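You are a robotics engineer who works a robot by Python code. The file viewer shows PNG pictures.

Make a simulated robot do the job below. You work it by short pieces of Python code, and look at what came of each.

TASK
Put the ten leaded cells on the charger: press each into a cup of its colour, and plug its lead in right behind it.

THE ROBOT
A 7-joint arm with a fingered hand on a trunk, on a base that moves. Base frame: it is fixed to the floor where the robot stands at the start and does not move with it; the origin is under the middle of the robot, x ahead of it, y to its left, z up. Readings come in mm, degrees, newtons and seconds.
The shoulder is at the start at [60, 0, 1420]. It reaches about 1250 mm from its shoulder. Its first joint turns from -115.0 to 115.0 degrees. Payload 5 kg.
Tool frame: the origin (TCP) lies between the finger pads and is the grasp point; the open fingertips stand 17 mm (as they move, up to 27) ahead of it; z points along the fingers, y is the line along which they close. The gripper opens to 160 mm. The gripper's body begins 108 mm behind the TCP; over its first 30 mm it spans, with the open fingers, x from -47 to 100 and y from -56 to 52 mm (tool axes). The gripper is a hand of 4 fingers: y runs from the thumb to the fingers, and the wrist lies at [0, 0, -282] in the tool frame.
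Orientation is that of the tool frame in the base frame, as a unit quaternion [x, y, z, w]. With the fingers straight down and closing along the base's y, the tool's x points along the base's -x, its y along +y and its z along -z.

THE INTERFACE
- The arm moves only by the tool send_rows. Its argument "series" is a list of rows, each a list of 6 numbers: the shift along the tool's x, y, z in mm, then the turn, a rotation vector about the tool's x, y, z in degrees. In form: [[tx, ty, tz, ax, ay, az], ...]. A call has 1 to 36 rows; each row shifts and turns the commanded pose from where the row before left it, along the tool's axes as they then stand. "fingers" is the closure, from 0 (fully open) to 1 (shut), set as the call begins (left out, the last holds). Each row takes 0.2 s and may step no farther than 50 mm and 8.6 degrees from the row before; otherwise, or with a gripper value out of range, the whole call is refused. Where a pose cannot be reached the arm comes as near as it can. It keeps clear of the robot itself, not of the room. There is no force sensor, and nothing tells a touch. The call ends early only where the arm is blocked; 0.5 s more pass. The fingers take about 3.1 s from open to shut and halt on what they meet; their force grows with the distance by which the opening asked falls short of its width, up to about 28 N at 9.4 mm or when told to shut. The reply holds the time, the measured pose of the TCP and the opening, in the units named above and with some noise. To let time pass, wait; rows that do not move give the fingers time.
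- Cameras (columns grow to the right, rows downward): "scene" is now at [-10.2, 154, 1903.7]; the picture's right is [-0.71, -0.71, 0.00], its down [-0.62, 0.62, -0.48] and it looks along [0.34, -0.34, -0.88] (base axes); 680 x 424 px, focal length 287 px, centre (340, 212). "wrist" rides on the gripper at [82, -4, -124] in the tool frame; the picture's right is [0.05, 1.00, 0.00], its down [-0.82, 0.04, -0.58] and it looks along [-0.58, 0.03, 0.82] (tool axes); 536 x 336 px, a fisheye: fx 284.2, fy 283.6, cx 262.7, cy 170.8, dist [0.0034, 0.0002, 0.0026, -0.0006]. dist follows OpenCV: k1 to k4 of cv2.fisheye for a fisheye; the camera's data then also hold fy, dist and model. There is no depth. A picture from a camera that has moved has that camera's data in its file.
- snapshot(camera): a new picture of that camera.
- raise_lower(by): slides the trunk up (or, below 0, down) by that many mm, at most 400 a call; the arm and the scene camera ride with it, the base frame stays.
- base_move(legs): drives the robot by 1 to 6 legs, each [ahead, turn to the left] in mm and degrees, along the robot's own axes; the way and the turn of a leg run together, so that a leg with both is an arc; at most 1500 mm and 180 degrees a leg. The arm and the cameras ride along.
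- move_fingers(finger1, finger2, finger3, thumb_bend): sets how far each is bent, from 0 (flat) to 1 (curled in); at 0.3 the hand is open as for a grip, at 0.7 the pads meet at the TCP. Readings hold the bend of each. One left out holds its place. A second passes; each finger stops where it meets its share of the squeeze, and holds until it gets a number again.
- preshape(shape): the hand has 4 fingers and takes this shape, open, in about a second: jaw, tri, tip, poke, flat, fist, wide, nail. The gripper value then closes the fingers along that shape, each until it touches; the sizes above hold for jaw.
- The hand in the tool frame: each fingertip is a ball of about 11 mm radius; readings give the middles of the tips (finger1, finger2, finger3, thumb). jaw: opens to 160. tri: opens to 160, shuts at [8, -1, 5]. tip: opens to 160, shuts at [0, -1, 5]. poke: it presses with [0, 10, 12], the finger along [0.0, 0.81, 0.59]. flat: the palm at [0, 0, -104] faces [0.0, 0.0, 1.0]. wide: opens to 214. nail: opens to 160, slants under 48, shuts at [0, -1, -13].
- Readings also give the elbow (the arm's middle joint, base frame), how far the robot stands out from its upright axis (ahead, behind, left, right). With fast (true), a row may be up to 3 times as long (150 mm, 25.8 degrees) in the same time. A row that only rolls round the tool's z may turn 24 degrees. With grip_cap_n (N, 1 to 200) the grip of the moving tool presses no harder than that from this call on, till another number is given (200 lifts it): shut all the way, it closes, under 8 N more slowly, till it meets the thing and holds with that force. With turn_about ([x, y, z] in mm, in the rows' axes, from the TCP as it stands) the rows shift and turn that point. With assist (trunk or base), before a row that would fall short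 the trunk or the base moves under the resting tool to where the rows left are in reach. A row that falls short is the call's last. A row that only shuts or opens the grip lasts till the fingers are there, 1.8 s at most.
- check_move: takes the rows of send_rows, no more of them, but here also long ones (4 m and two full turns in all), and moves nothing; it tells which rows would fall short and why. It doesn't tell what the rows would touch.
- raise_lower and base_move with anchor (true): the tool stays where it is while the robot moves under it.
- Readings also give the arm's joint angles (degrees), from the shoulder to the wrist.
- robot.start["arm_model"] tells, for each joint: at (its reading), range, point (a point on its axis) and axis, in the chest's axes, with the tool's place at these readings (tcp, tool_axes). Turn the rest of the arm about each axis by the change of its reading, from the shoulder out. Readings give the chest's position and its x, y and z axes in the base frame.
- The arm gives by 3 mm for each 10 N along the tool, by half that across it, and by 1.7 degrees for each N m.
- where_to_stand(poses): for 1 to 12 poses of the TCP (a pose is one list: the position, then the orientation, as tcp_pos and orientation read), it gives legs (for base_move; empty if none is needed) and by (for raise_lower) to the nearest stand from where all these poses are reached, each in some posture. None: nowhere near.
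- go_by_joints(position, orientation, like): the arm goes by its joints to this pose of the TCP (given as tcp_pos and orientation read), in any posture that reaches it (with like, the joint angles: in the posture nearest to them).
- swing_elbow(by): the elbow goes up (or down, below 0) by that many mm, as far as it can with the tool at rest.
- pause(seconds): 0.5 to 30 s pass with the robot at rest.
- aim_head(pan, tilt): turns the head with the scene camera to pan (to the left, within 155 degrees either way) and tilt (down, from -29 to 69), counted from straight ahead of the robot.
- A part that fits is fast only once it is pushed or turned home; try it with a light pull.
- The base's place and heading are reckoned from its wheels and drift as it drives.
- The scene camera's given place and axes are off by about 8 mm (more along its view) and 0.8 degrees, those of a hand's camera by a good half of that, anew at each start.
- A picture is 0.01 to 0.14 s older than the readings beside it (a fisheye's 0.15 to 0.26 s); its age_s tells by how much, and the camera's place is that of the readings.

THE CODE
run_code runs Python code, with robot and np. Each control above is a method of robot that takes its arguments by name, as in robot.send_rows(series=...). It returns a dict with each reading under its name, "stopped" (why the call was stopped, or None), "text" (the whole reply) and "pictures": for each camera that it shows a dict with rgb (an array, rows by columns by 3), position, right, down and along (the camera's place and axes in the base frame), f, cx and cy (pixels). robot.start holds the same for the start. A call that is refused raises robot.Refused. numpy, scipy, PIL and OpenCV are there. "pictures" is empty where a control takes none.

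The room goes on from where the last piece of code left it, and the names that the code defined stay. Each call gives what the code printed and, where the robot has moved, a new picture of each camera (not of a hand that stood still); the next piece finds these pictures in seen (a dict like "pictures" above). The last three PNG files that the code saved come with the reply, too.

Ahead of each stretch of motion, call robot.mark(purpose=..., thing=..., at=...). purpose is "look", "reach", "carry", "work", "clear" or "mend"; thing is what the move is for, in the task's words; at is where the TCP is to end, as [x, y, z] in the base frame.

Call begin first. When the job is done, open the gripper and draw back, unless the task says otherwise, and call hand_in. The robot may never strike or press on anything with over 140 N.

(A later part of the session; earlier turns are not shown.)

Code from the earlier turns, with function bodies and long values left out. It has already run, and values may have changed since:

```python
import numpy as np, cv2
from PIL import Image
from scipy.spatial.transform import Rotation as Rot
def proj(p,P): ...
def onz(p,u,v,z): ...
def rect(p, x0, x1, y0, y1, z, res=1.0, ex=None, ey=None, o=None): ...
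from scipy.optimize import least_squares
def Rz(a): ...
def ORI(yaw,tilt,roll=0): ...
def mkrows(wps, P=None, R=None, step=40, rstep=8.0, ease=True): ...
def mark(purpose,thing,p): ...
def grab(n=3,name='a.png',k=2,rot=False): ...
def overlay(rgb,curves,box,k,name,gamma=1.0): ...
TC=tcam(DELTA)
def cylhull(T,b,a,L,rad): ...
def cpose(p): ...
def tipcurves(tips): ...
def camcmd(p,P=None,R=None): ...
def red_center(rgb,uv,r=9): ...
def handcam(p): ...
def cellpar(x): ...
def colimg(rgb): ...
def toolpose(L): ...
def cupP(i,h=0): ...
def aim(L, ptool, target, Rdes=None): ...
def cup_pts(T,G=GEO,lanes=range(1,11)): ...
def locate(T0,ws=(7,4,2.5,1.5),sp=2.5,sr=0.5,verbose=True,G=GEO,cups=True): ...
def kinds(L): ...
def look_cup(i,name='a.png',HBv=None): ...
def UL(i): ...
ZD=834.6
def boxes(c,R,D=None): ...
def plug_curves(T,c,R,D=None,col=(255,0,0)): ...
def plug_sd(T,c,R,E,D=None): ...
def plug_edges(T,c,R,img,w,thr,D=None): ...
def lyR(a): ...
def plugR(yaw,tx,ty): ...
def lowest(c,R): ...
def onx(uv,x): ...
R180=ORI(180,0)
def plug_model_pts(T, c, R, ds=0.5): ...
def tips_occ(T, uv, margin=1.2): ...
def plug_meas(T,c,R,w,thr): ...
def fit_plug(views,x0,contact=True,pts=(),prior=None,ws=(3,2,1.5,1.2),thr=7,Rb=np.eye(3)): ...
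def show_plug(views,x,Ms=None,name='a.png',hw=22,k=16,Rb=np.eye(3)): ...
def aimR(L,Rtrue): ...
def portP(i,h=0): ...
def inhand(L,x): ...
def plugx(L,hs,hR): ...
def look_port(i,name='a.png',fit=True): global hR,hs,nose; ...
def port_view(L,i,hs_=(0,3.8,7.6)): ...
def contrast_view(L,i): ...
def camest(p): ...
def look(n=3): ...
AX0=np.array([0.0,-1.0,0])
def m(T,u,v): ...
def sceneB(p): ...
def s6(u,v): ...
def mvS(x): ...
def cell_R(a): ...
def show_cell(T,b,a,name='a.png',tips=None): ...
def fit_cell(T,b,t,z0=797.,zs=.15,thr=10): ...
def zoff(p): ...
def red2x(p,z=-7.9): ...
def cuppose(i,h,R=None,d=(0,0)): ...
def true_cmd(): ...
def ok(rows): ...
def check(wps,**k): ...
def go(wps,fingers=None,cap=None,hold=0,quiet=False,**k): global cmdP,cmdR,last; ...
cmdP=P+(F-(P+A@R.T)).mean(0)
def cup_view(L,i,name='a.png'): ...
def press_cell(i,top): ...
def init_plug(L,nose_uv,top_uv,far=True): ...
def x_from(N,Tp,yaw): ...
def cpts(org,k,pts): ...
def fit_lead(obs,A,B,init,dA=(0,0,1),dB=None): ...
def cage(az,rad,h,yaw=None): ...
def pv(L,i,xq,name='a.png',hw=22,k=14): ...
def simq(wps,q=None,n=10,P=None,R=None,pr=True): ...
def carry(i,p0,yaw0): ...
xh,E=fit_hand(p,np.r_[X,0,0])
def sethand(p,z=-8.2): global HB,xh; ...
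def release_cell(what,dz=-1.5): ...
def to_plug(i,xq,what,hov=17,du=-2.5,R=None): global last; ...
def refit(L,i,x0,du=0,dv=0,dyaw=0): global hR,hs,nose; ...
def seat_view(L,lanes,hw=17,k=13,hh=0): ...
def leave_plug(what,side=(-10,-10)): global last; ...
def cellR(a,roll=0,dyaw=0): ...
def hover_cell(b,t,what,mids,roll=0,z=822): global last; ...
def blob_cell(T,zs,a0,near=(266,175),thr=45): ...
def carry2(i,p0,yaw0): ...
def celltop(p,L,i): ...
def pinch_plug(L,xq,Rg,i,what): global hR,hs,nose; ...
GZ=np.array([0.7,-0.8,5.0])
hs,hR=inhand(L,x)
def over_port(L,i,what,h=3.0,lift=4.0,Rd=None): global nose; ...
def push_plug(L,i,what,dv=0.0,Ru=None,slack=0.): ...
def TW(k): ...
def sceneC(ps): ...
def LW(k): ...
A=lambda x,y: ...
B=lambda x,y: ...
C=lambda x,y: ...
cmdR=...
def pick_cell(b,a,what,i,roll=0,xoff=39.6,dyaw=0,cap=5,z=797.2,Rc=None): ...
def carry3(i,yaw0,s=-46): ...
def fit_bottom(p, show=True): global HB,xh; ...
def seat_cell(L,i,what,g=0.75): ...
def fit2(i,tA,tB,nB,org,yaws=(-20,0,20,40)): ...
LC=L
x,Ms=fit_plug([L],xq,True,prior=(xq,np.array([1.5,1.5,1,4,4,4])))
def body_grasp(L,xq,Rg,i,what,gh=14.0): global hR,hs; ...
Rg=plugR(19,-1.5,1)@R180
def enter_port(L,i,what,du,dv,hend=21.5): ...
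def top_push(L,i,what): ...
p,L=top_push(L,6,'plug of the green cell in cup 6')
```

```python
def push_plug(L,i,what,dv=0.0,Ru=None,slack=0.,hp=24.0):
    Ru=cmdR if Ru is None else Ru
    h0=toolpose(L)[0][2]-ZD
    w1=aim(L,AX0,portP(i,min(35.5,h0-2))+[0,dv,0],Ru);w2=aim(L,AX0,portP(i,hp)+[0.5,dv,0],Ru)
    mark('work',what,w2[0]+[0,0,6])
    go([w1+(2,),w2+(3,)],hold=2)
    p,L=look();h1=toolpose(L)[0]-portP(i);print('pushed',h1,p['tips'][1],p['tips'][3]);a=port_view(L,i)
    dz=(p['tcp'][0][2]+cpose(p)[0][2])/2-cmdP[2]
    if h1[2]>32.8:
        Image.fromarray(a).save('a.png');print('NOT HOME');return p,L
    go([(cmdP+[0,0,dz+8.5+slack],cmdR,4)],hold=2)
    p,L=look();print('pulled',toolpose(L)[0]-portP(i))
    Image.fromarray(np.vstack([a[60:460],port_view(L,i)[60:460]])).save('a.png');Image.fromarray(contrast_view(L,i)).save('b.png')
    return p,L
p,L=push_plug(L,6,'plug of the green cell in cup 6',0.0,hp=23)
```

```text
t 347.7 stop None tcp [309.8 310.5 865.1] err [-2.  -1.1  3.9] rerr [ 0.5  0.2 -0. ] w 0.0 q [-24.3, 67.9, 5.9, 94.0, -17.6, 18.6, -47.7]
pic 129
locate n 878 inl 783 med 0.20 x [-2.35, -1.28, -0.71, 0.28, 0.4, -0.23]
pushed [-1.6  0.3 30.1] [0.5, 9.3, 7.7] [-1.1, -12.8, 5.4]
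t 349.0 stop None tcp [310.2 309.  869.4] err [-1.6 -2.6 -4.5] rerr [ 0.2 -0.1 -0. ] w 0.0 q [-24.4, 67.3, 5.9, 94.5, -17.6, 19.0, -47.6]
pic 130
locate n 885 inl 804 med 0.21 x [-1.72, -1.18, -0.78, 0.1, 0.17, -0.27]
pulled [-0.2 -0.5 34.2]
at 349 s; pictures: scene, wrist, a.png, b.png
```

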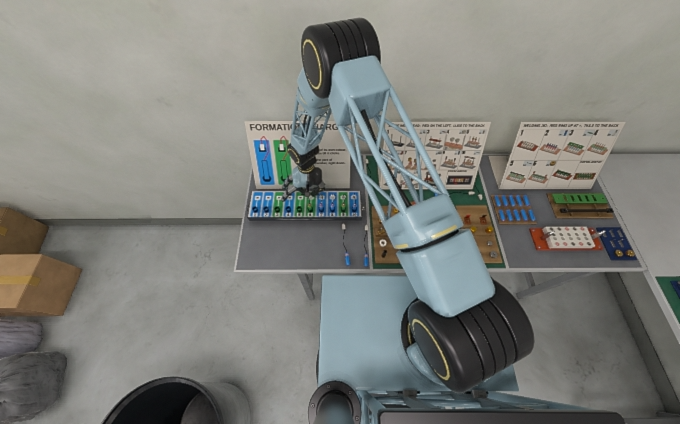

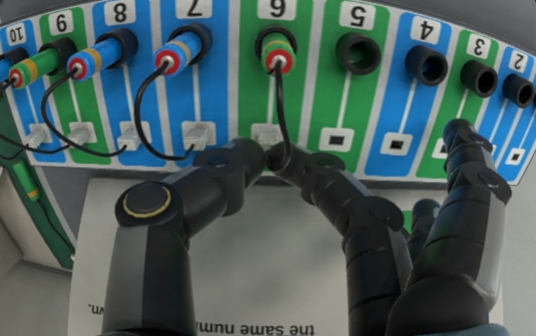

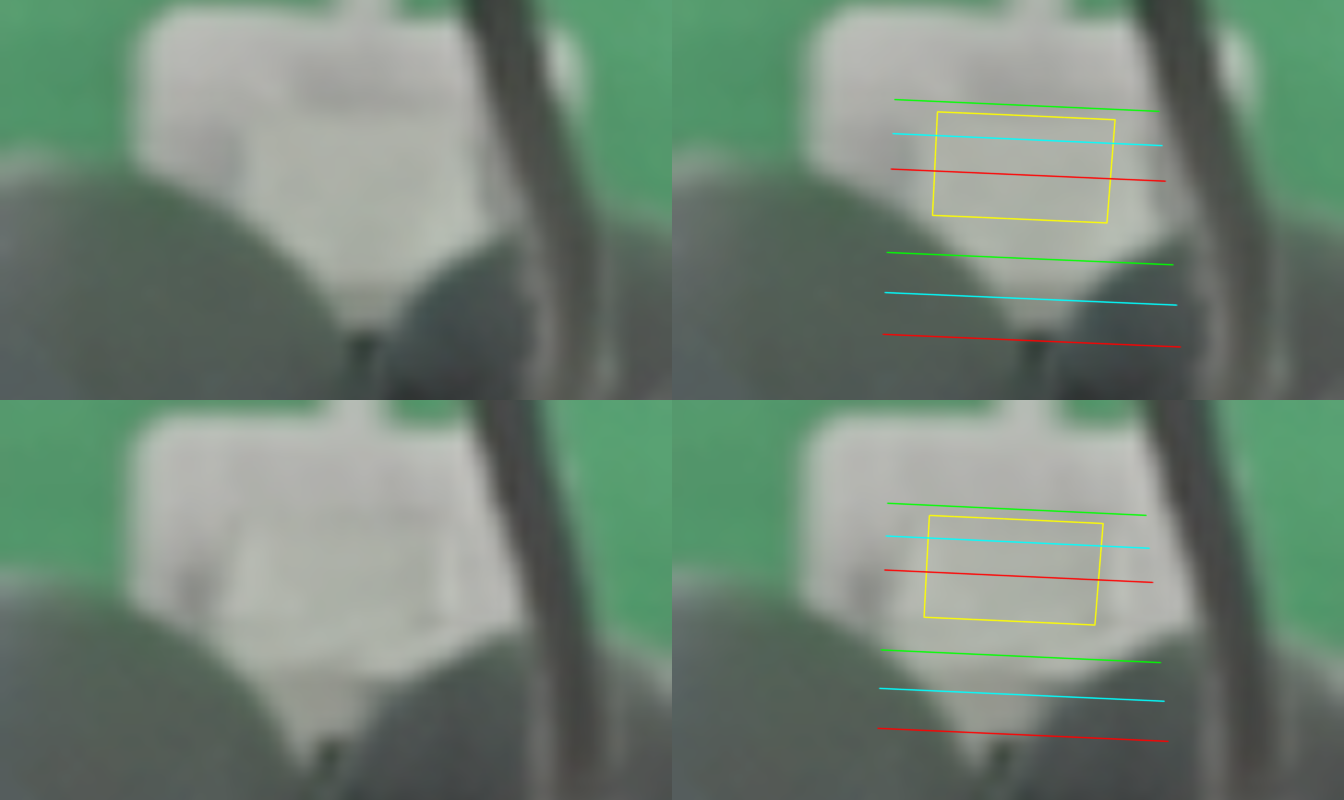

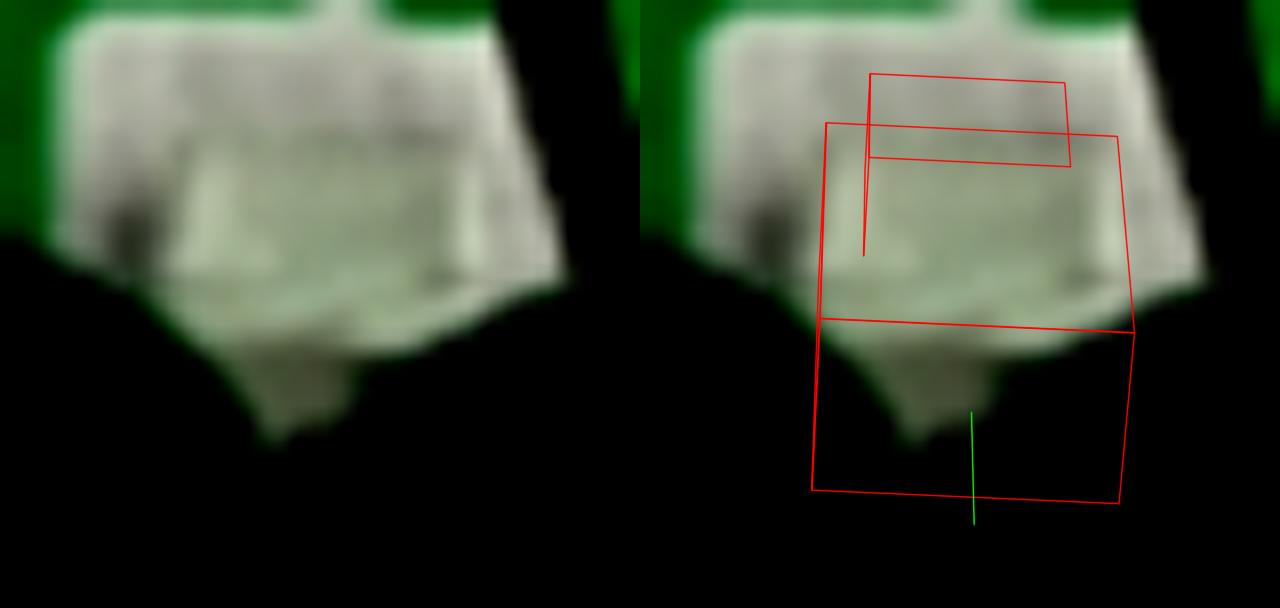

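```python
def hand_pts(w=24,curl=0.):
    S=[]
    def seg(a,b,ra,rb,nm,n=6):
        for t in np.linspace(0,1,n): S.append((np.array(a)*(1-t)+np.array(b)*t,ra*(1-t)+rb*t,nm))
    tb=(0,-12.6-w/2,-14);ti=(0,-36-w/2,-23.6);tm=(0,-62-w/4,-59);fb=(0,10.5+w/2,-12);fd=(0,33+w/2,-22.4);fp=(0,57+w/4,-55)
    seg(tb,ti,12,14,'thumb1');seg(ti,tm,14,17,'thumb2');seg(tm,(0,-40,-120),17,17,'thumb3')
    for x in(-5,5): S.append((np.array(ti)+[x,0,0],14,'thumb ip'))
    seg(fb,fd,11,11.5,'f2a');seg(fd,fp,11.5,12,'f2b');seg(fp,(0,40,-115),12,13,'f2c')
    tip=np.array([123,-14.])*(1-curl)+np.array([95,4.])*curl;dp=np.array([108,-29.])*(1-curl)+np.array([90,-20.])*curl;pp=np.array([77,-64.])*(1-curl)+np.array([72,-58.])*curl
    for x,nm in((30,'f1'),(-30,'f3')):
        seg((x,*tip),(x,*dp),11,11.5,nm+'a',3);seg((x,*dp),(x,*pp),11.5,12,nm+'b');seg((x,*pp),(x,40,-115),12,13,nm+'c')
    for x in(-37,0,40):
        for y in(-46,0,42):
            for z in(-118,-140,-165): S.append((np.array([x,y,z]),10,'body'))
    for x in(65,94):
        for y in(-22,-4,14):
            for z in(-114,-140): S.append((np.array([x,y,z]),6,'camera'))
    for z in(-200,-240,-282): S.append((np.array([0,0,z]),55,'wrist'))
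    return np.array([q[0] for q in S],float),np.array([q[1] for q in S],float),[q[2] for q in S]
SN=np.array([0,-np.cos(np.radians(31)),np.sin(np.radians(31))])
def d_sign(X,u0,u1,v0=374.):
    dn=(X-[0,v0,797])@SN;du=np.maximum(u0-X[:,0],X[:,0]-u1);dt=X[:,2]-1060
    return np.where((dn>0)|(du>0)|(dt>0),np.sqrt(np.maximum(dn,0)**2+np.maximum(du,0)**2+np.maximum(dt,0)**2),np.maximum(dn,du))
def d_box(X,u0,u1,v0,v1,h):
    q=np.stack([np.maximum(u0-X[:,0],X[:,0]-u1),np.maximum(v0-X[:,1],X[:,1]-v1),X[:,2]-797-h],1)
    return np.linalg.norm(np.maximum(q,0),axis=1)+np.minimum(q.max(1),0)
def d_cyl(X,u,v,rad,h):
    q=np.stack([np.hypot(X[:,0]-u,X[:,1]-v)-rad,X[:,2]-797-h],1)
    return np.linalg.norm(np.maximum(q,0),axis=1)+np.minimum(q.max(1),0)
OBS={'sign1':lambda X:d_sign(X,56,479),'sign2':lambda X:d_sign(X,616,1046),'sign3':lambda X:d_sign(X,1170,1600),'charger':lambda X:d_box(X,48,529,205,343,38),
 'cells':lambda X:d_box(X,250,505,236,315,110),'board1':lambda X:d_box(X,571,712,24,286,3),'board2':lambda X:d_box(X,735,931,187,306,3),'orange':lambda X:d_box(X,750,916,255,296,26),'bar':lambda X:d_box(X,750,916,208,242,26),
 'board3':lambda X:d_box(X,945,1088,23,288,3),'cellboard':lambda X:d_box(X,1120,1340,195,343,18),'plate':lambda X:d_box(X,724,931,56,143,15),'clamp':lambda X:d_box(X,778,868,82,116,40),
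 'block1':lambda X:d_box(X,581,700,138,172,20),'block3':lambda X:d_box(X,953,1080,142,178,22)}
for nm,u,v,rad,h in[('cupL',607,254,11,26),('cupR',677,254,11,26),('pinL',607,203,14,62),('pinR',677,203,14,62),('bpL',607,155,12,75),('bpR',677,155,12,75),('ringL',607,105,16,30),('ringR',677,105,16,30),('tubeL',607,52,7,56),('tubeR',678,52,7,56),('rodL',758,99,5,139),('rodR',890,100,5,139),('lugL',980,220,20,30),('lugR',1051,220,20,30),('knobL',980,160,13,48),('knobR',1051,160,13,48)]:
    OBS[nm]=(lambda X,u=u,v=v,rad=rad,h=h:d_cyl(X,u,v,rad,h))
def clear(P,R,w=24,curl=0.,skip=()):
    Hp,Hr,Hn=hand_pts(w,curl);X=P+Hp@R.T;out=[]
    for k,f in OBS.items():
        if k in skip: continue
        d=f(X)-Hr;j=d.argmin();out.append((round(float(d[j]),1),k,Hn[j]))
    d=X[:,2]-797-Hr;idx=[j for j,n_ in enumerate(Hn) if n_ not in('thumb1','f2a')];j=idx[d[idx].argmin()];out.append((round(float(d[j]),1),'mat',Hn[j]))
    return sorted(out)
def nail_pose(c,R,w=24):
    # TCP so that the pinch is centred over c (u,v) and the lowest nail corner stands on the mat
    P=np.r_[c,0.]-R@np.array([0,-1.2,-7]);low=min((R@np.array([x,y,1.]))[2] for x in(-5,5) for y in(-w/2-3,w/2+1));P[2]=797.-low-0.6;return P
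b1=np.array([580,364.]);a1=np.array([-4.5,50]);a1/=np.linalg.norm(a1)
for s_ in(38,25,10):
  for yaw in(-15,-25,-35,-45):
    best=[]
    for pit in(0,5,10,15,20,25,30):
        for rol in(0,-3,-6,-9):
            w_=24+max(0,abs(yaw-5)-20)*.4;R=ORI(yaw,pit,rol);P=nail_pose(b1+a1*s_,R,w_);c=clear(P,R,w_)
            if c[0][0]>=1.5 and min(x[0] for x in c if x[1]=='sign2')>=5: best.append((pit,rol,c[:3]));break
        if best: break
    print(s_,yaw,best[:1])
```

```text
38 -15 []
38 -25 []
38 -35 [(20, -9, [(3.4, 'mat', 'thumb ip'), (5.7, 'sign2', 'f2a'), (10.3, 'sign1', 'thumb2')])]
38 -45 [(20, -6, [(5.1, 'mat', 'thumb ip'), (5.6, 'board1', 'f3a'), (9.5, 'sign2', 'f2a')])]
25 -15 []
25 -25 [(15, -6, [(5.1, 'sign2', 'f2a'), (5.7, 'mat', 'thumb ip'), (10.8, 'sign1', 'thumb2')])]
25 -35 [(15, -3, [(1.8, 'board1', 'f3a'), (3.6, 'mat', 'f3a'), (6.8, 'sign2', 'camera')])]
25 -45 [(15, -6, [(5.5, 'sign2', 'camera'), (5.7, 'mat', 'thumb ip'), (7.9, 'board1', 'f3a')])]
10 -15 [(0, -9, [(4.5, 'mat', 'thumb2'), (8.2, 'sign2', 'camera'), (13.1, 'sign1', 'thumb2')])]
10 -25 [(10, -3, [(4.6, 'board1', 'f3a'), (6.0, 'mat', 'f3a'), (7.7, 'sign2', 'camera')])]
10 -35 [(10, -3, [(3.1, 'board1', 'f3a'), (5.2, 'sign2', 'camera'), (5.3, 'cupR', 'f3a')])]
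10 -45 [(15, -6, [(5.7, 'mat', 'thumb ip'), (7.2, 'cupL', 'f3a'), (7.9, 'board1', 'f3a')])]
at 349 s; pictures: none, as the robot has not moved
```

```python
for s_,yaw,rol in((10,-15,-9),(8,-15,-8),(8,-18,-7),(7,-20,-7),(6,-12,-8)):
    R=ORI(yaw,0,rol);P=nail_pose(b1+a1*s_,R,26);print(s_,yaw,rol,P,clear(P,R,26)[:4],'curl',clear(P,R,12,.6)[:2])
for c,yaw,rol in(((592,332),-10,-4),((590,335),-15,-5),((586,340),-15,-6),((590,330),-5,-4),((590,328),0,-4)):
    R=ORI(yaw,0,rol);P=nail_pose(np.array(c),R,24);print(c,yaw,rol,clear(P,R,24)[:4],'curl',clear(P,R,12,.6)[:3])
RG1=ORI(343,0,-8);PG1=nail_pose(b1+a1*8,RG1,26)
P1=cmdP+[12,-12,105];R1=Rz(12)@cmdR
wG=[(np.array([420,245,1000.]),ORI(245,0)),(np.array([530,290,985.]),ORI(310,0,-4)),(PG1+[0,-15,110],RG1),(PG1+[0,0,60],RG1,25),(PG1+[0,0,28],RG1,15)]
simq([(P1,R1)]+wG);check([(P1,R1)]+wG)
def pathclear(wps,P=None,R=None,w=24,curl=0.,skip=()):
    P=cmdP if P is None else P;R=cmdR if R is None else R
    rows,_,_=mkrows(wps,P=P,R=R);worst=[]
    for r_ in rows:
        P=P+R@np.array(r_[:3]);R=R@Rot.from_rotvec(np.radians(r_[3:])).as_matrix();c=clear(P,R,w,curl,skip)[0];worst.append((c,np.round(P).tolist()))
    return sorted(worst)[:3]
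print(pathclear(wG,P1,R1,w=60))
```

```text
10 -15 -9 [581.3 373.4 799.9] [(4.5, 'mat', 'thumb2'), (8.2, 'sign2', 'camera'), (12.6, 'sign1', 'thumb2'), (25.0, 'charger', 'thumb ip')] curl [(-0.5, 'sign2', 'f1a'), (5.6, 'mat', 'thumb2')]
8 -15 -8 [581.4 371.4 799.6] [(5.2, 'mat', 'thumb2'), (6.2, 'sign2', 'camera'), (14.3, 'sign1', 'thumb2'), (23.0, 'charger', 'thumb ip')] curl [(0.2, 'sign2', 'f1a'), (6.1, 'mat', 'thumb2')]
8 -18 -7 [581.2 371.3 799.3] [(-0.3, 'sign2', 'camera'), (5.8, 'mat', 'thumb2'), (15.1, 'sign1', 'thumb2'), (23.4, 'board1', 'f3a')] curl [(-0.3, 'sign2', 'camera'), (6.6, 'mat', 'thumb2')]
7 -20 -7 [581.3 370.3 799.3] [(-3.4, 'sign2', 'camera'), (5.8, 'mat', 'thumb2'), (15.7, 'sign1', 'thumb2'), (20.9, 'board1', 'f3a')] curl [(-3.4, 'sign2', 'camera'), (6.6, 'mat', 'thumb2')]
6 -12 -8 [581.6 369.5 799.6] [(5.2, 'mat', 'thumb2'), (6.3, 'sign2', 'f1a'), (15.8, 'sign1', 'thumb2'), (18.4, 'charger', 'thumb ip')] curl [(-3.1, 'sign2', 'f1a'), (6.1, 'mat', 'thumb2')]
(592, 332) -10 -4 [(-11.0, 'charger', 'thumb2'), (7.6, 'mat', 'thumb2'), (10.0, 'board1', 'f3a'), (11.6, 'sign2', 'camera')] curl [(-7.8, 'charger', 'thumb2'), (-2.0, 'board1', 'f3a'), (1.0, 'mat', 'f1a')]
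(590, 335) -15 -5 [(-7.1, 'charger', 'thumb2'), (6.8, 'cupR', 'f3a'), (7.0, 'mat', 'thumb2'), (10.9, 'sign2', 'camera')] curl [(-6.4, 'charger', 'thumb2'), (0.1, 'board1', 'f3a'), (3.1, 'mat', 'f1a')]
(586, 340) -15 -6 [(-3.8, 'charger', 'thumb ip'), (6.4, 'mat', 'thumb2'), (6.5, 'sign2', 'camera'), (8.2, 'cells', 'body')] curl [(-3.4, 'charger', 'thumb2'), (2.2, 'board1', 'f3a'), (5.2, 'mat', 'f1a')]
(590, 330) -5 -4 [(-11.8, 'charger', 'thumb2'), (7.6, 'mat', 'thumb2'), (8.9, 'cells', 'thumb2'), (10.3, 'board1', 'f3a')] curl [(-9.9, 'charger', 'thumb2'), (-0.8, 'board1', 'f3a'), (1.0, 'mat', 'f1a')]
(590, 328) 0 -4 [(-11.8, 'charger', 'thumb2'), (2.7, 'cells', 'thumb2'), (7.6, 'mat', 'thumb2'), (13.2, 'board1', 'f3a')] curl [(-10.0, 'charger', 'thumb2'), (1.0, 'mat', 'f1a'), (4.0, 'board1', 'f3a')]
[-20.0, 56.0, 10.0, 103.0, -22.0, 24.0, -57.0] 0.0
[-7.0, 50.0, 18.0, 117.0, -45.0, 19.0, -94.0] 0.0
[15.0, 58.0, 32.0, 112.0, -61.0, 34.0, -160.0] 0.0
[20.0, 70.0, 37.0, 105.0, -90.0, 43.0, -172.0] 31.8
[16.0, 74.0, 31.0, 100.0, -90.0, 38.0, -172.0] 32.3
[14.0, 76.0, 28.0, 98.0, -90.0, 36.0, -172.0] 32.1
27 would fall short: row 21, 22, 23, 24 (row 21: joint 7 at its end (1 is at the shoulder); short by 9.0 mm and 2.0 degrees; another posture of the arm reaches the last pose; with assist the robot looks for a place from which the rows are in reach)
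[((3.1, 'sign2', 'camera'), [581.0, 371.0, 828.0]), ((4.9, 'sign2', 'camera'), [581.0, 371.0, 840.0]), ((10.9, 'sign2', 'camera'), [581.0, 371.0, 856.0])]
at 349 s; pictures: scene, wrist
```

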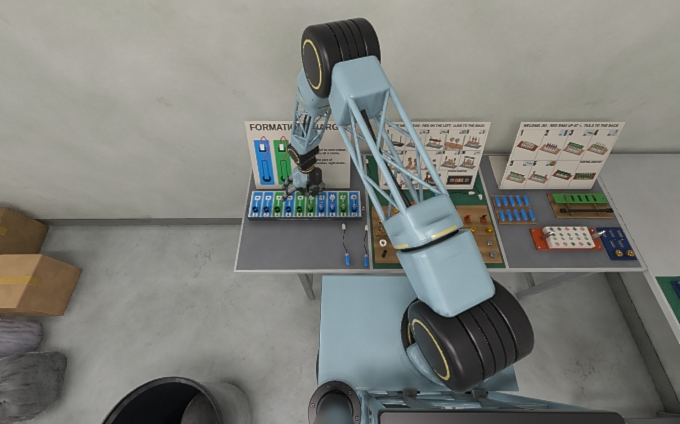

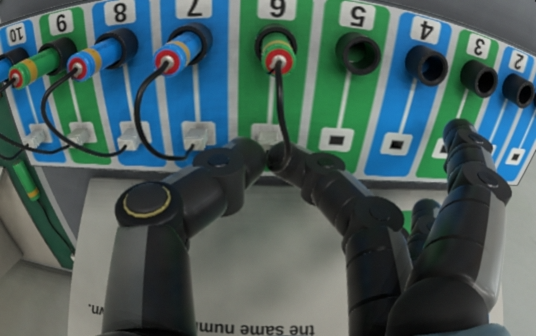

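```python
for s_,yaw,pit,rol in((10,-20,10,-4),(10,-22,12,-5),(12,-25,14,-5),(10,-25,12,-4),(10,-28,14,-6),(14,-28,15,-6)):
    R=ORI(yaw,pit,rol);P=nail_pose(b1+a1*s_,R,28);print(s_,yaw,pit,rol,P,clear(P,R,28)[:4],'curl',clear(P,R,12,.5)[:3])
RG1=ORI(335,14,-5);PG1=nail_pose(b1+a1*12,RG1,28)
wG=[(np.array([420,245,1000.]),ORI(245,2)),(np.array([530,290,985.]),ORI(305,8,-3)),(PG1+[0,-20,110],RG1),(PG1+[0,-3,60],RG1,25),(PG1+[0,0,28],RG1,15),(PG1,RG1)]
simq([(P1,R1)]+wG);check([(P1,R1)]+wG);print(pathclear(wG[:-1],P1,R1,w=40))
```

```text
10 -20 10 -4 [581.1 374.5 799.4] [(5.5, 'sign2', 'camera'), (7.3, 'mat', 'thumb ip'), (11.5, 'board1', 'f3a'), (15.8, 'cells', 'body')] curl [(-1.4, 'mat', 'f3a'), (5.5, 'sign2', 'camera'), (11.6, 'board1', 'f3a')]
10 -22 12 -5 [581.3 374.6 799.9] [(6.6, 'mat', 'thumb ip'), (10.0, 'board1', 'f3a'), (10.9, 'sign2', 'camera'), (15.2, 'sign1', 'thumb2')] curl [(-0.2, 'mat', 'f3a'), (8.7, 'board1', 'f3a'), (10.9, 'sign2', 'camera')]
12 -25 14 -5 [581.3 376.7 800. ] [(6.4, 'mat', 'thumb ip'), (7.4, 'board1', 'f3a'), (12.0, 'sign2', 'f2a'), (14.2, 'sign1', 'thumb2')] curl [(-1.2, 'mat', 'f3a'), (5.9, 'board1', 'f3a'), (14.1, 'sign2', 'f2a')]
10 -25 12 -4 [581.2 374.5 799.6] [(5.6, 'board1', 'f3a'), (7.2, 'mat', 'thumb ip'), (12.0, 'sign2', 'camera'), (16.1, 'sign1', 'thumb2')] curl [(-2.3, 'mat', 'f3a'), (3.9, 'board1', 'f3a'), (12.0, 'sign2', 'camera')]
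10 -28 14 -6 [581.6 374.5 800.3] [(5.8, 'mat', 'thumb ip'), (8.0, 'board1', 'f3a'), (10.8, 'cupR', 'f3a'), (14.3, 'sign1', 'thumb2')] curl [(0.9, 'mat', 'f3a'), (1.4, 'board1', 'f3a'), (16.7, 'sign2', 'f2a')]
14 -28 15 -6 [581.3 378.6 800.4] [(5.7, 'mat', 'thumb ip'), (7.9, 'board1', 'f3a'), (12.5, 'sign2', 'f2a'), (13.2, 'sign1', 'thumb2')] curl [(0.4, 'mat', 'f3a'), (4.2, 'board1', 'f3a'), (14.7, 'sign2', 'f2a')]
[-20.0, 56.0, 10.0, 103.0, -22.0, 24.0, -57.0] 0.0
[-8.0, 51.0, 18.0, 116.0, -44.0, 22.0, -95.0] 0.0
[4.0, 54.0, 22.0, 114.0, -66.0, 29.0, -144.0] 0.0
[1.0, 62.0, 13.0, 108.0, -89.0, 23.0, -155.0] 0.0
[1.0, 68.0, 12.0, 102.0, -90.0, 22.0, -154.0] 0.0
[-0.0, 71.0, 12.0, 99.0, -92.0, 22.0, -152.0] 0.0
[-0.0, 74.0, 11.0, 97.0, -94.0, 21.0, -150.0] 0.0
27 every row is in reach
[((18.0, 'sign1', 'thumb2'), [581.0, 377.0, 828.0]), ((22.7, 'sign1', 'thumb2'), [581.0, 376.0, 840.0]), ((30.2, 'sign1', 'thumb2'), [581.0, 374.0, 856.0])]
at 349 s; pictures: scene, wrist
```

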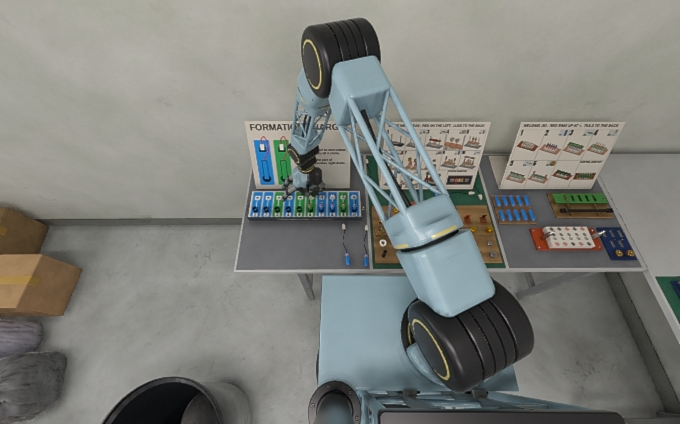

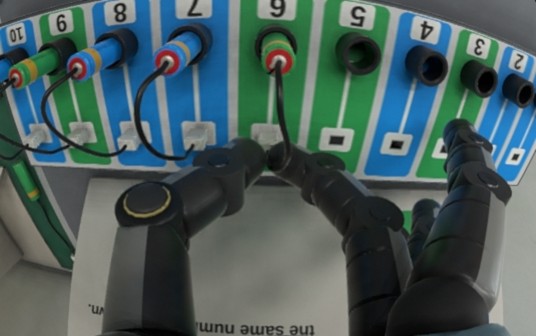

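```python
RG1=ORI(335,13,-5);PG1=nail_pose(b1+a1*13,RG1,28)
wG=[(np.array([420,245,1000.]),ORI(245,2)),(np.array([530,290,985.]),ORI(305,8,-3)),(PG1+[0,-20,110],RG1),(PG1+[0,-4,62],RG1,25),(PG1+[0,-1,32],RG1,15)]
leave_plug('plug of the green cell in cup 6',side=(20,0))
mark('reach','green cell',PG1)
last=robot.preshape(shape='nail')
go(wG,fingers=0.82,hold=1)
p=grab(name='a.png');T=camcmd(p);zo=zoff(p);print(zo,p['tips'])
Image.fromarray(rect(T,520,680,330,490,804-zo,0.18)).save('b.png')
```

```text
t 357.6 stop None tcp [580.1 376.5 831.1] err [-1.  -0.1 -0.8] rerr [-0.1 -0.4 -0. ] w 30.7 q [0.9, 71.4, 12.7, 98.7, -88.8, 22.5, -156.5]
pic 131
-1.0387230201104103 [[29.5, 124.8, -15.2], [0.0, 25.4, -12.0], [-30.3, 124.0, -14.8], [-0.2, -26.7, -14.5]]
at 358 s; pictures: scene, wrist, a.png, b.png
```

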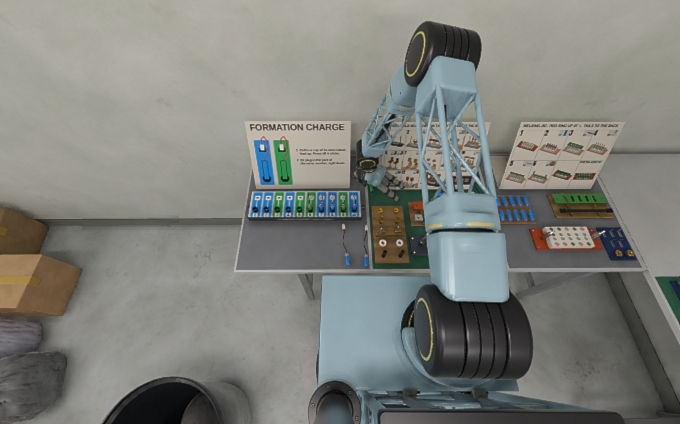

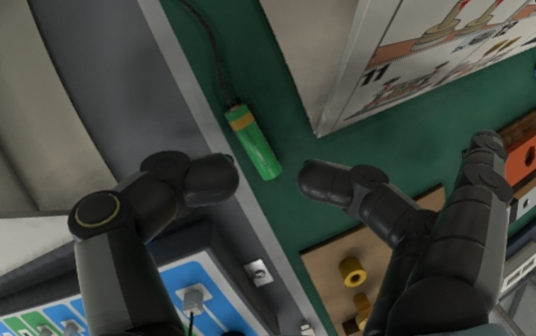

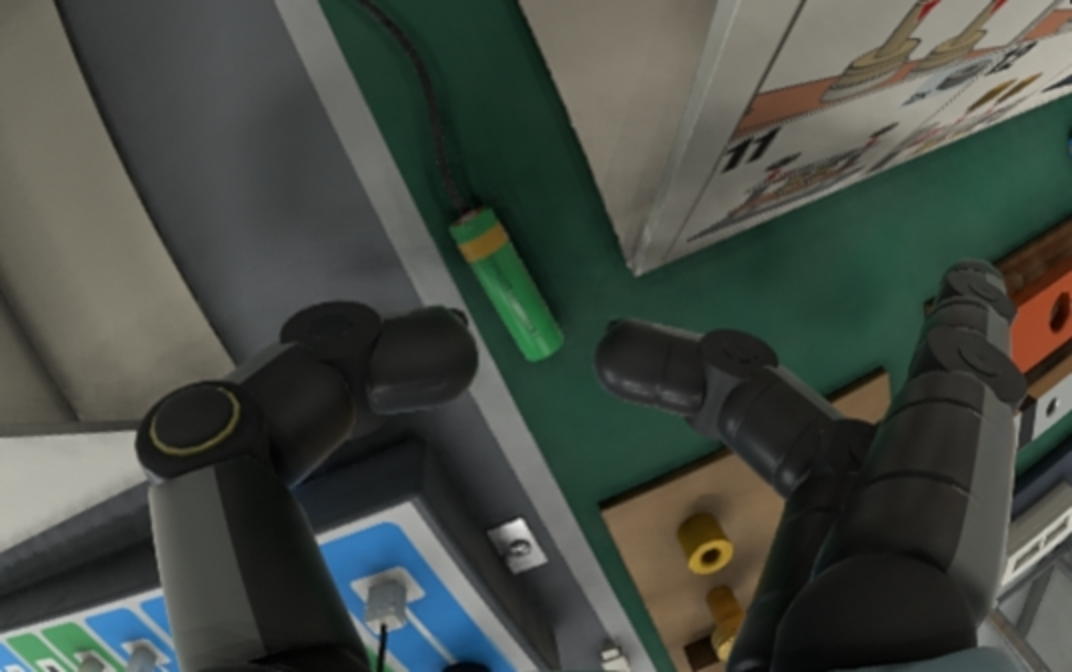

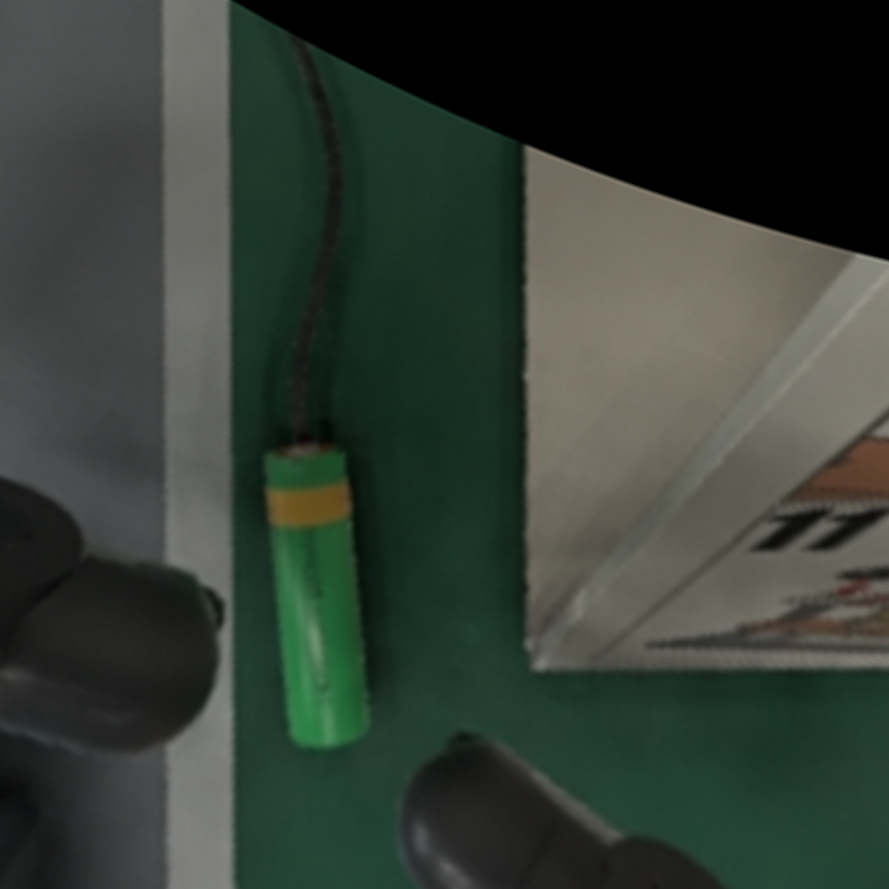

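```python
b1=np.array([579.4,359.5]);a1=np.array([574.9,408.])-b1;a1/=np.linalg.norm(a1)
pk=nail_pose(b1+a1*13,RG1,28);print(pk,clear(pk+[0,5.5,0],RG1,30)[:3]);pk[2]-=1.4
mark('reach','green cell',pk)
go([(pk+[0,0,13],RG1,9),(pk,RG1,4.5)],hold=1)
p=grab(name=None);a_=overlay(p['rgb'],[],(150,60,370,230),4,None,0.7)
go([],fingers=1.0,cap=5,hold=8);print(last['fingertips'])
mark('carry','green cell',[250,60,798])
go([(pk+[0,-1,16],RG1,6)],quiet=True)
go([(pk+[0,-6,36],RG1,12)],cap=12,hold=1)
p=grab(name=None);print(p['tips'])
Image.fromarray(np.vstack([a_,overlay(p['rgb'],[],(150,60,370,230),4,None,0.7)])).save('a.png')
```

```text
[580.5 373.1 799.9] [(6.4, 'mat', 'thumb ip'), (8.8, 'board1', 'f3a'), (10.8, 'sign2', 'f2a')]
t 359.5 stop None tcp [579.  372.8 799.7] err [-1.5 -0.3  1.2] rerr [0.2 0.  0. ] w 29.9 q [-0.3, 74.5, 11.2, 96.8, -92.3, 20.9, -152.4]
pic 132
t 361.8 stop None tcp [580.  371.6 800.9] err [-0.5 -1.5  2.4] rerr [-0.4 -0.5  0.1] w 8.9 q [-0.3, 74.6, 11.4, 96.6, -90.6, 21.7, -154.4]
[[30.1, 111.5, -2.7], [0.0, 12.1, -12.3], [-29.8, 113.6, -6.9], [0.3, -20.4, -15.5]]
t 364.1 stop None tcp [579.9 364.3 831.3] err [-0.5 -2.8 -3.2] rerr [-0.  -0.2  0.1] w 5.3 q [0.2, 70.5, 11.9, 100.8, -91.4, 21.6, -153.0]
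pic 133
[[30.4, 102.0, 1.0], [0.2, 11.8, -10.5], [-29.5, 98.7, 1.9], [-0.5, -19.2, -13.1]]
at 364 s; pictures: scene, wrist, a.png
```

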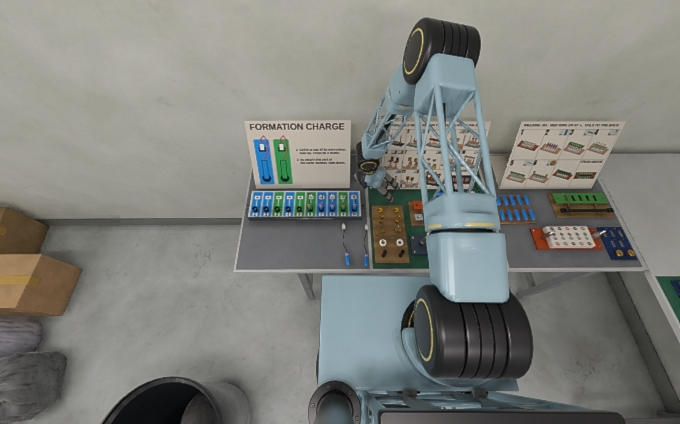

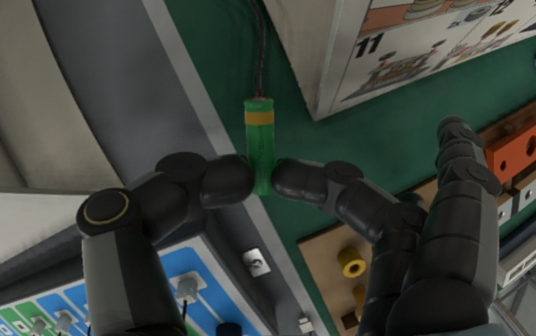

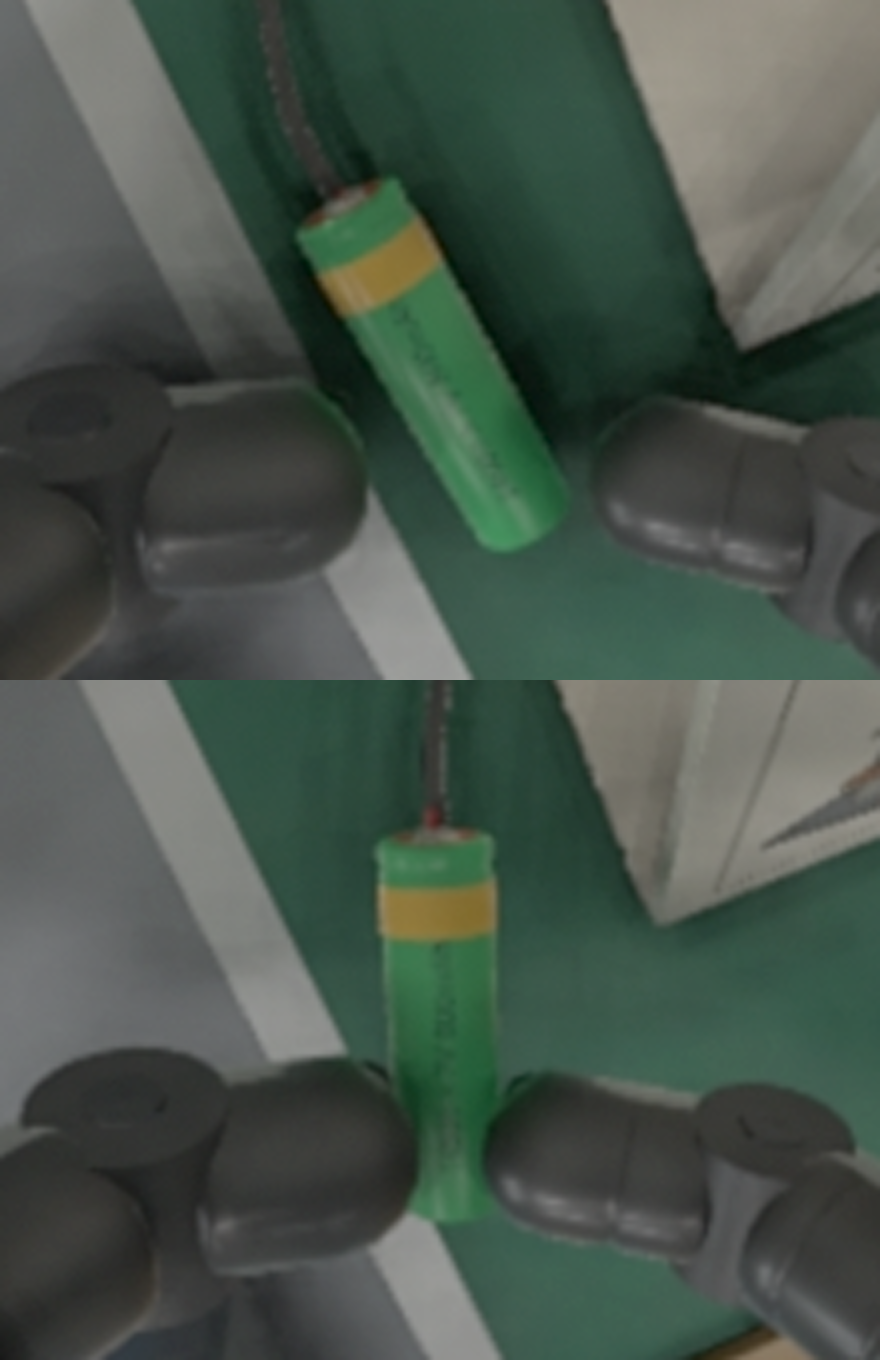

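```python
Th=handcam(p)
def res(x):
    a=np.array([np.cos(x[1]),0,np.sin(x[1])]);c=np.array([0,-4,-7.5]);top=c+a*x[0];bot=top-a*48.6
    H=cylhull(Th,bot,a,48.6,7)[0];return [H[:,1].min()-97.2,H[:,1].max()-194.7]
o=least_squares(res,[35,0.1]);print(o.x[0],np.degrees(o.x[1]),o.fun)
wB=[(np.array([583,338,895.]),ORI(335,13,-5),25),(np.array([568,270,1005.]),ORI(333,12,-5),35),(np.array([470,165,1020.]),ORI(338,11,-6)),(np.array([310,100,955.]),ORI(348,10,-8)),(np.array([240,96,893.]),ORI(352,9,-9),30),(np.array([232,55,835.]),ORI(352,8,-10),22),(np.array([232,42,810.]),ORI(352,7,-10),12)]
simq(wB);print(pathclear(wB,w=10,curl=1))
if check(wB):
    mark('carry','green cell',[232,40,799])
    go(wB,hold=1)
    p=grab(name='a.png');print(p['tips'],zoff(p))
```

```text
38.7797695075025 5.197328908590626 [ 0. -0.]
[1.0, 63.0, 12.0, 109.0, -92.0, 22.0, -151.0] 0.0
[2.0, 49.0, 16.0, 123.0, -85.0, 23.0, -152.0] 0.0
[-8.0, 46.0, 21.0, 132.0, -91.0, 27.0, -136.0] 0.0
[-24.0, 57.0, 26.0, 124.0, -88.0, 35.0, -132.0] 0.0
[-29.0, 66.0, 27.0, 113.0, -85.0, 37.0, -138.0] 0.0
[-33.0, 73.0, 26.0, 111.0, -88.0, 37.0, -132.0] 0.0
[-34.0, 75.0, 25.0, 109.0, -90.0, 36.0, -130.0] 0.0
[((10.8, 'mat', 'f3a'), [232.0, 42.0, 810.0]), ((19.3, 'mat', 'f3a'), [232.0, 46.0, 819.0]), ((30.2, 'mat', 'f3a'), [232.0, 52.0, 830.0])]
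24 every row is in reach
t 369.9 stop None tcp [231.   40.2 806.4] err [-1.  -1.8 -3.6] rerr [-0.1 -0.3 -0. ] w 3.6 q [-34.6, 75.9, 24.9, 108.8, -89.6, 36.1, -130.1]
pic 134
[[29.8, 97.6, 4.1], [0.8, 10.8, -10.7], [-29.8, 96.7, 2.6], [-0.6, -17.9, -14.5]] -4.284525123289654
at 370 s; pictures: scene, wrist, a.png
```

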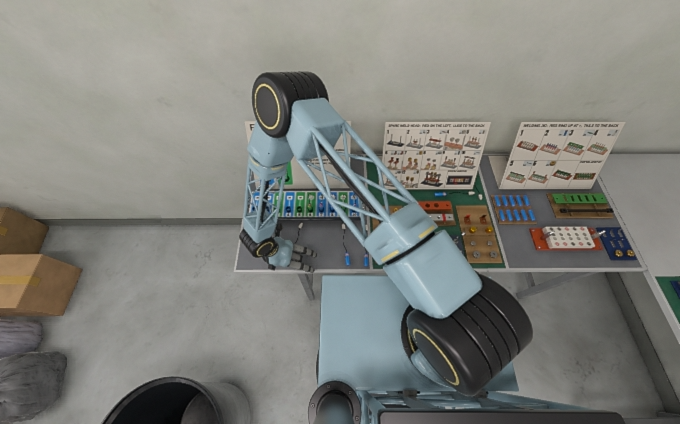

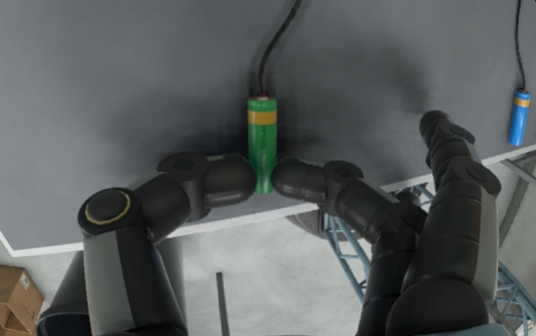

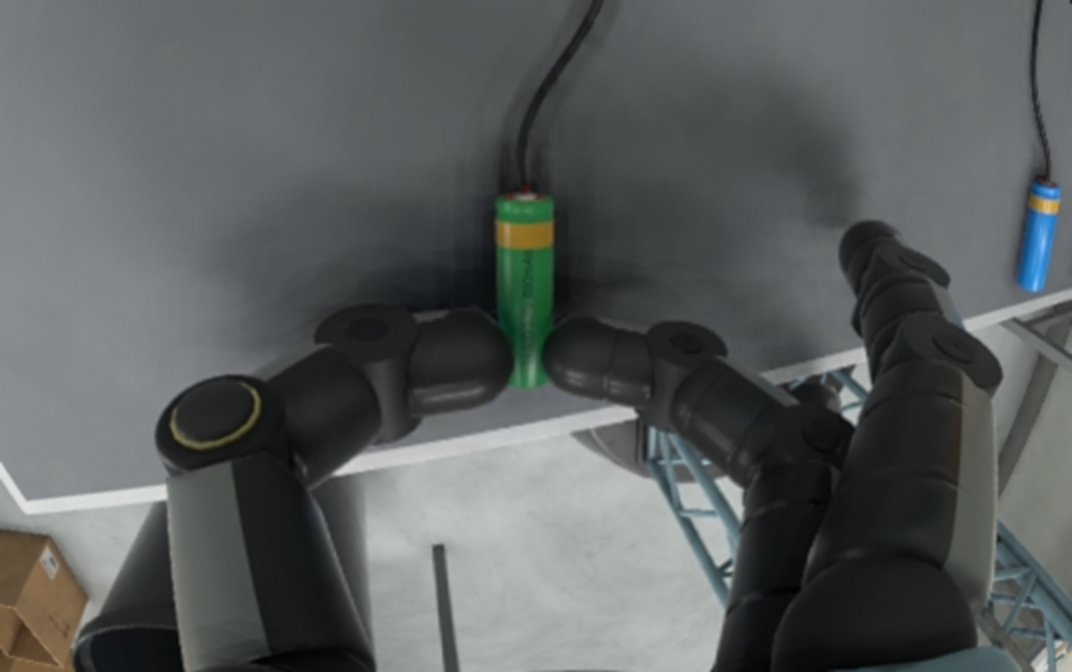

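```python
go([(np.array([232,42,801.]),ORI(352,6,-9),3)],hold=1)
go([],fingers=0.85,cap=200,hold=2,quiet=True)
Rc=ORI(352,0,0);pe=np.array([232,42,0.])+29*Rc[:,0];pe[2]=812
mark('reach','green cell',[pe[0],pe[1],797])
go([(np.array([233,49,808.]),ORI(352,4,-6),8),(pe,Rc,10)],hold=1,rstep=5)
p=grab(name=None);T=camcmd(p);zo=zoff(p);print(zo,p['tips'])
b0,t0=blob_cell(T,797-zo,np.array([0,1,0]));b,a,zs=fit_cell(T,b0,t0,797-zo);show_cell(T,b,a,'a.png',p['tips'])
```

```text
t 371.2 stop None tcp [230.2  38.9 801. ] err [-1.8 -3.1  0. ] rerr [-0.3 -0.3 -0. ] w 5.7 q [-33.9, 76.4, 24.8, 108.6, -90.3, 34.6, -130.4]
t 374.5 stop None tcp [235.1  69.3 808.4] err [-1.  -1.4 -3.6] rerr [-0.1 -0.1 -0.1] w 26.7 q [-25.8, 74.8, 24.8, 111.0, -99.4, 24.3, -130.0]
pic 135
-2.872135221253643 [[30.3, 124.5, -14.9], [0.9, 22.5, -12.1], [-30.4, 124.3, -14.8], [0.9, -25.6, -13.6]]
cell bottom [226.5  21.6 806.9] dir 83.7 surface 799.9 n 108 med 0.20
at 374 s; pictures: scene, wrist, a.png
```

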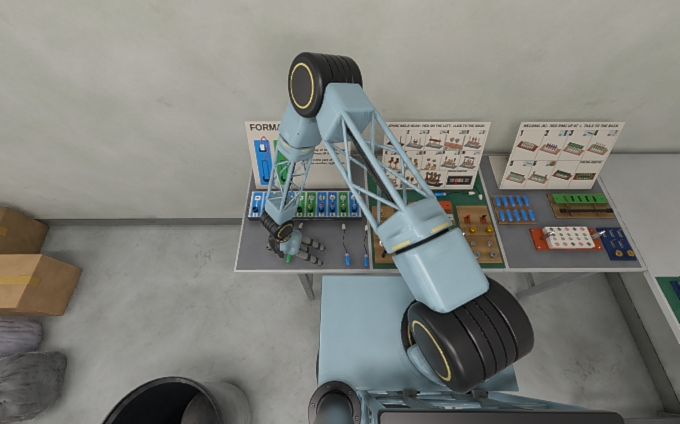

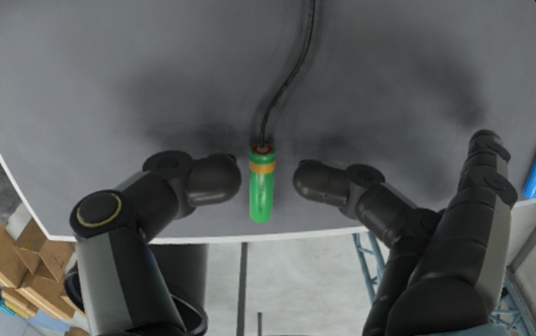

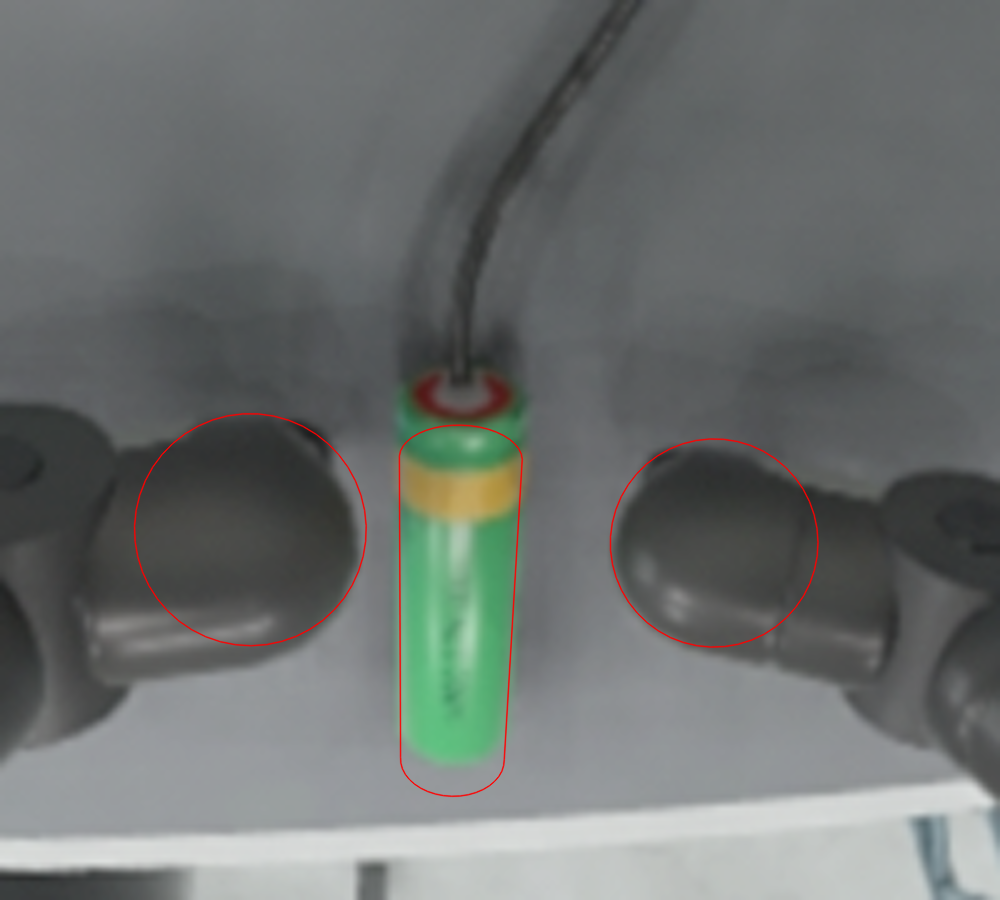

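```python
def fix_top(T,b,a):
    f=T['rgb'].astype(float);red=f[...,0]-np.maximum(f[...,1],f[...,2]);best=None
    for d in range(-10,13,2):
        u,v=np.round(proj(T,b+a*(48.6+d))).astype(int);sc=np.clip(red[v-5:v+6,u-9:u+10]-np.where(f[v-5:v+6,u-9:u+10,1]>105,99,15),0,None).sum()
        if best is None or sc>best[0]: best=(sc,(u,v))
    u,v=best[1];yy,xx=np.mgrid[v-8:v+9,u-12:u+13];w=np.clip(red[yy,xx]-np.where(f[yy,xx,1]>105,99,15),0,None)
    X=onz(T,(w*xx).sum()/w.sum(),(w*yy).sum()/w.sum()+0.5,b[2]);d=(X-b)@a-48.6;print('axial shift %.1f'%d,'side %.1f'%np.cross(a,X-b)[2]);return b+a*d
b=fix_top(T,b,a);show_cell(T,b,a,'b.png',p['tips'])
def pick_cell(b,a,what,i,roll=0,xoff=38.6,dyaw=0,cap=5,z=797.2,Rc=None):
    Rc=cellR(a,roll,dyaw) if Rc is None else Rc
    pk=b+xoff*a-Rc@np.array([0,-1.2,-7]);pk[2]=z
    mark('reach',what,pk)
    go(([(pk+[0,0,11],Rc,9)] if cmdP[2]-z>17 else [])+[(pk,Rc,4.5)],hold=1)
    go([],fingers=1.0,cap=cap,hold=6)
    print(last['fingertips'])
    mark('carry',what,cuppose(i,0)[0])
    go([(pk+[0,0,16],Rc,6)],quiet=True)
    go([(pk+[0,3,42],Rc,13)],cap=22,hold=1)
    p=grab(name=None);print(p['tips'],last['width']);sethand(p)
    overlay(p['rgb'],[cylhull(TC,*cellpar(xh))[0]]+tipcurves(p['tips']),(190,90,350,250),6,'a.png',0.7)
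    return pk,Rc,p
pk,Rc,p=pick_cell(b,a,'green cell',5,roll=-2,dyaw=-1)
```

```text
axial shift 7.6 side 0.1
t 375.9 stop None tcp [231.7  66.9 795.8] err [-1.3 -0.5 -1.4] rerr [ 0.1  0.3 -0.1] w 23.3 q [-27.3, 76.1, 24.3, 109.1, -96.2, 24.9, -132.9]
t 377.7 stop None tcp [233.2  65.1 798.1] err [ 0.1 -2.3  0.9] rerr [ 0.1 -0.8 -0. ] w 10.2 q [-27.8, 76.1, 24.4, 108.7, -93.2, 26.0, -135.5]
[[29.8, 112.8, -4.3], [0.2, 13.6, -11.7], [-29.9, 112.5, -5.2], [-0.2, -18.2, -15.1]]
t 379.9 stop None tcp [233.4  68.8 835.4] err [ 0.3 -1.6 -3.8] rerr [-0.  -0.2 -0. ] w 6.2 q [-26.1, 72.0, 26.0, 112.1, -91.4, 26.4, -136.9]
pic 136
[[29.9, 96.2, 3.5], [0.2, 11.4, -12.8], [-30.3, 95.2, 3.9], [0.0, -17.5, -15.2]] 6.2
HB [-37.8  -2.4  -8.2]
at 380 s; pictures: scene, wrist, b.png, a.png
```

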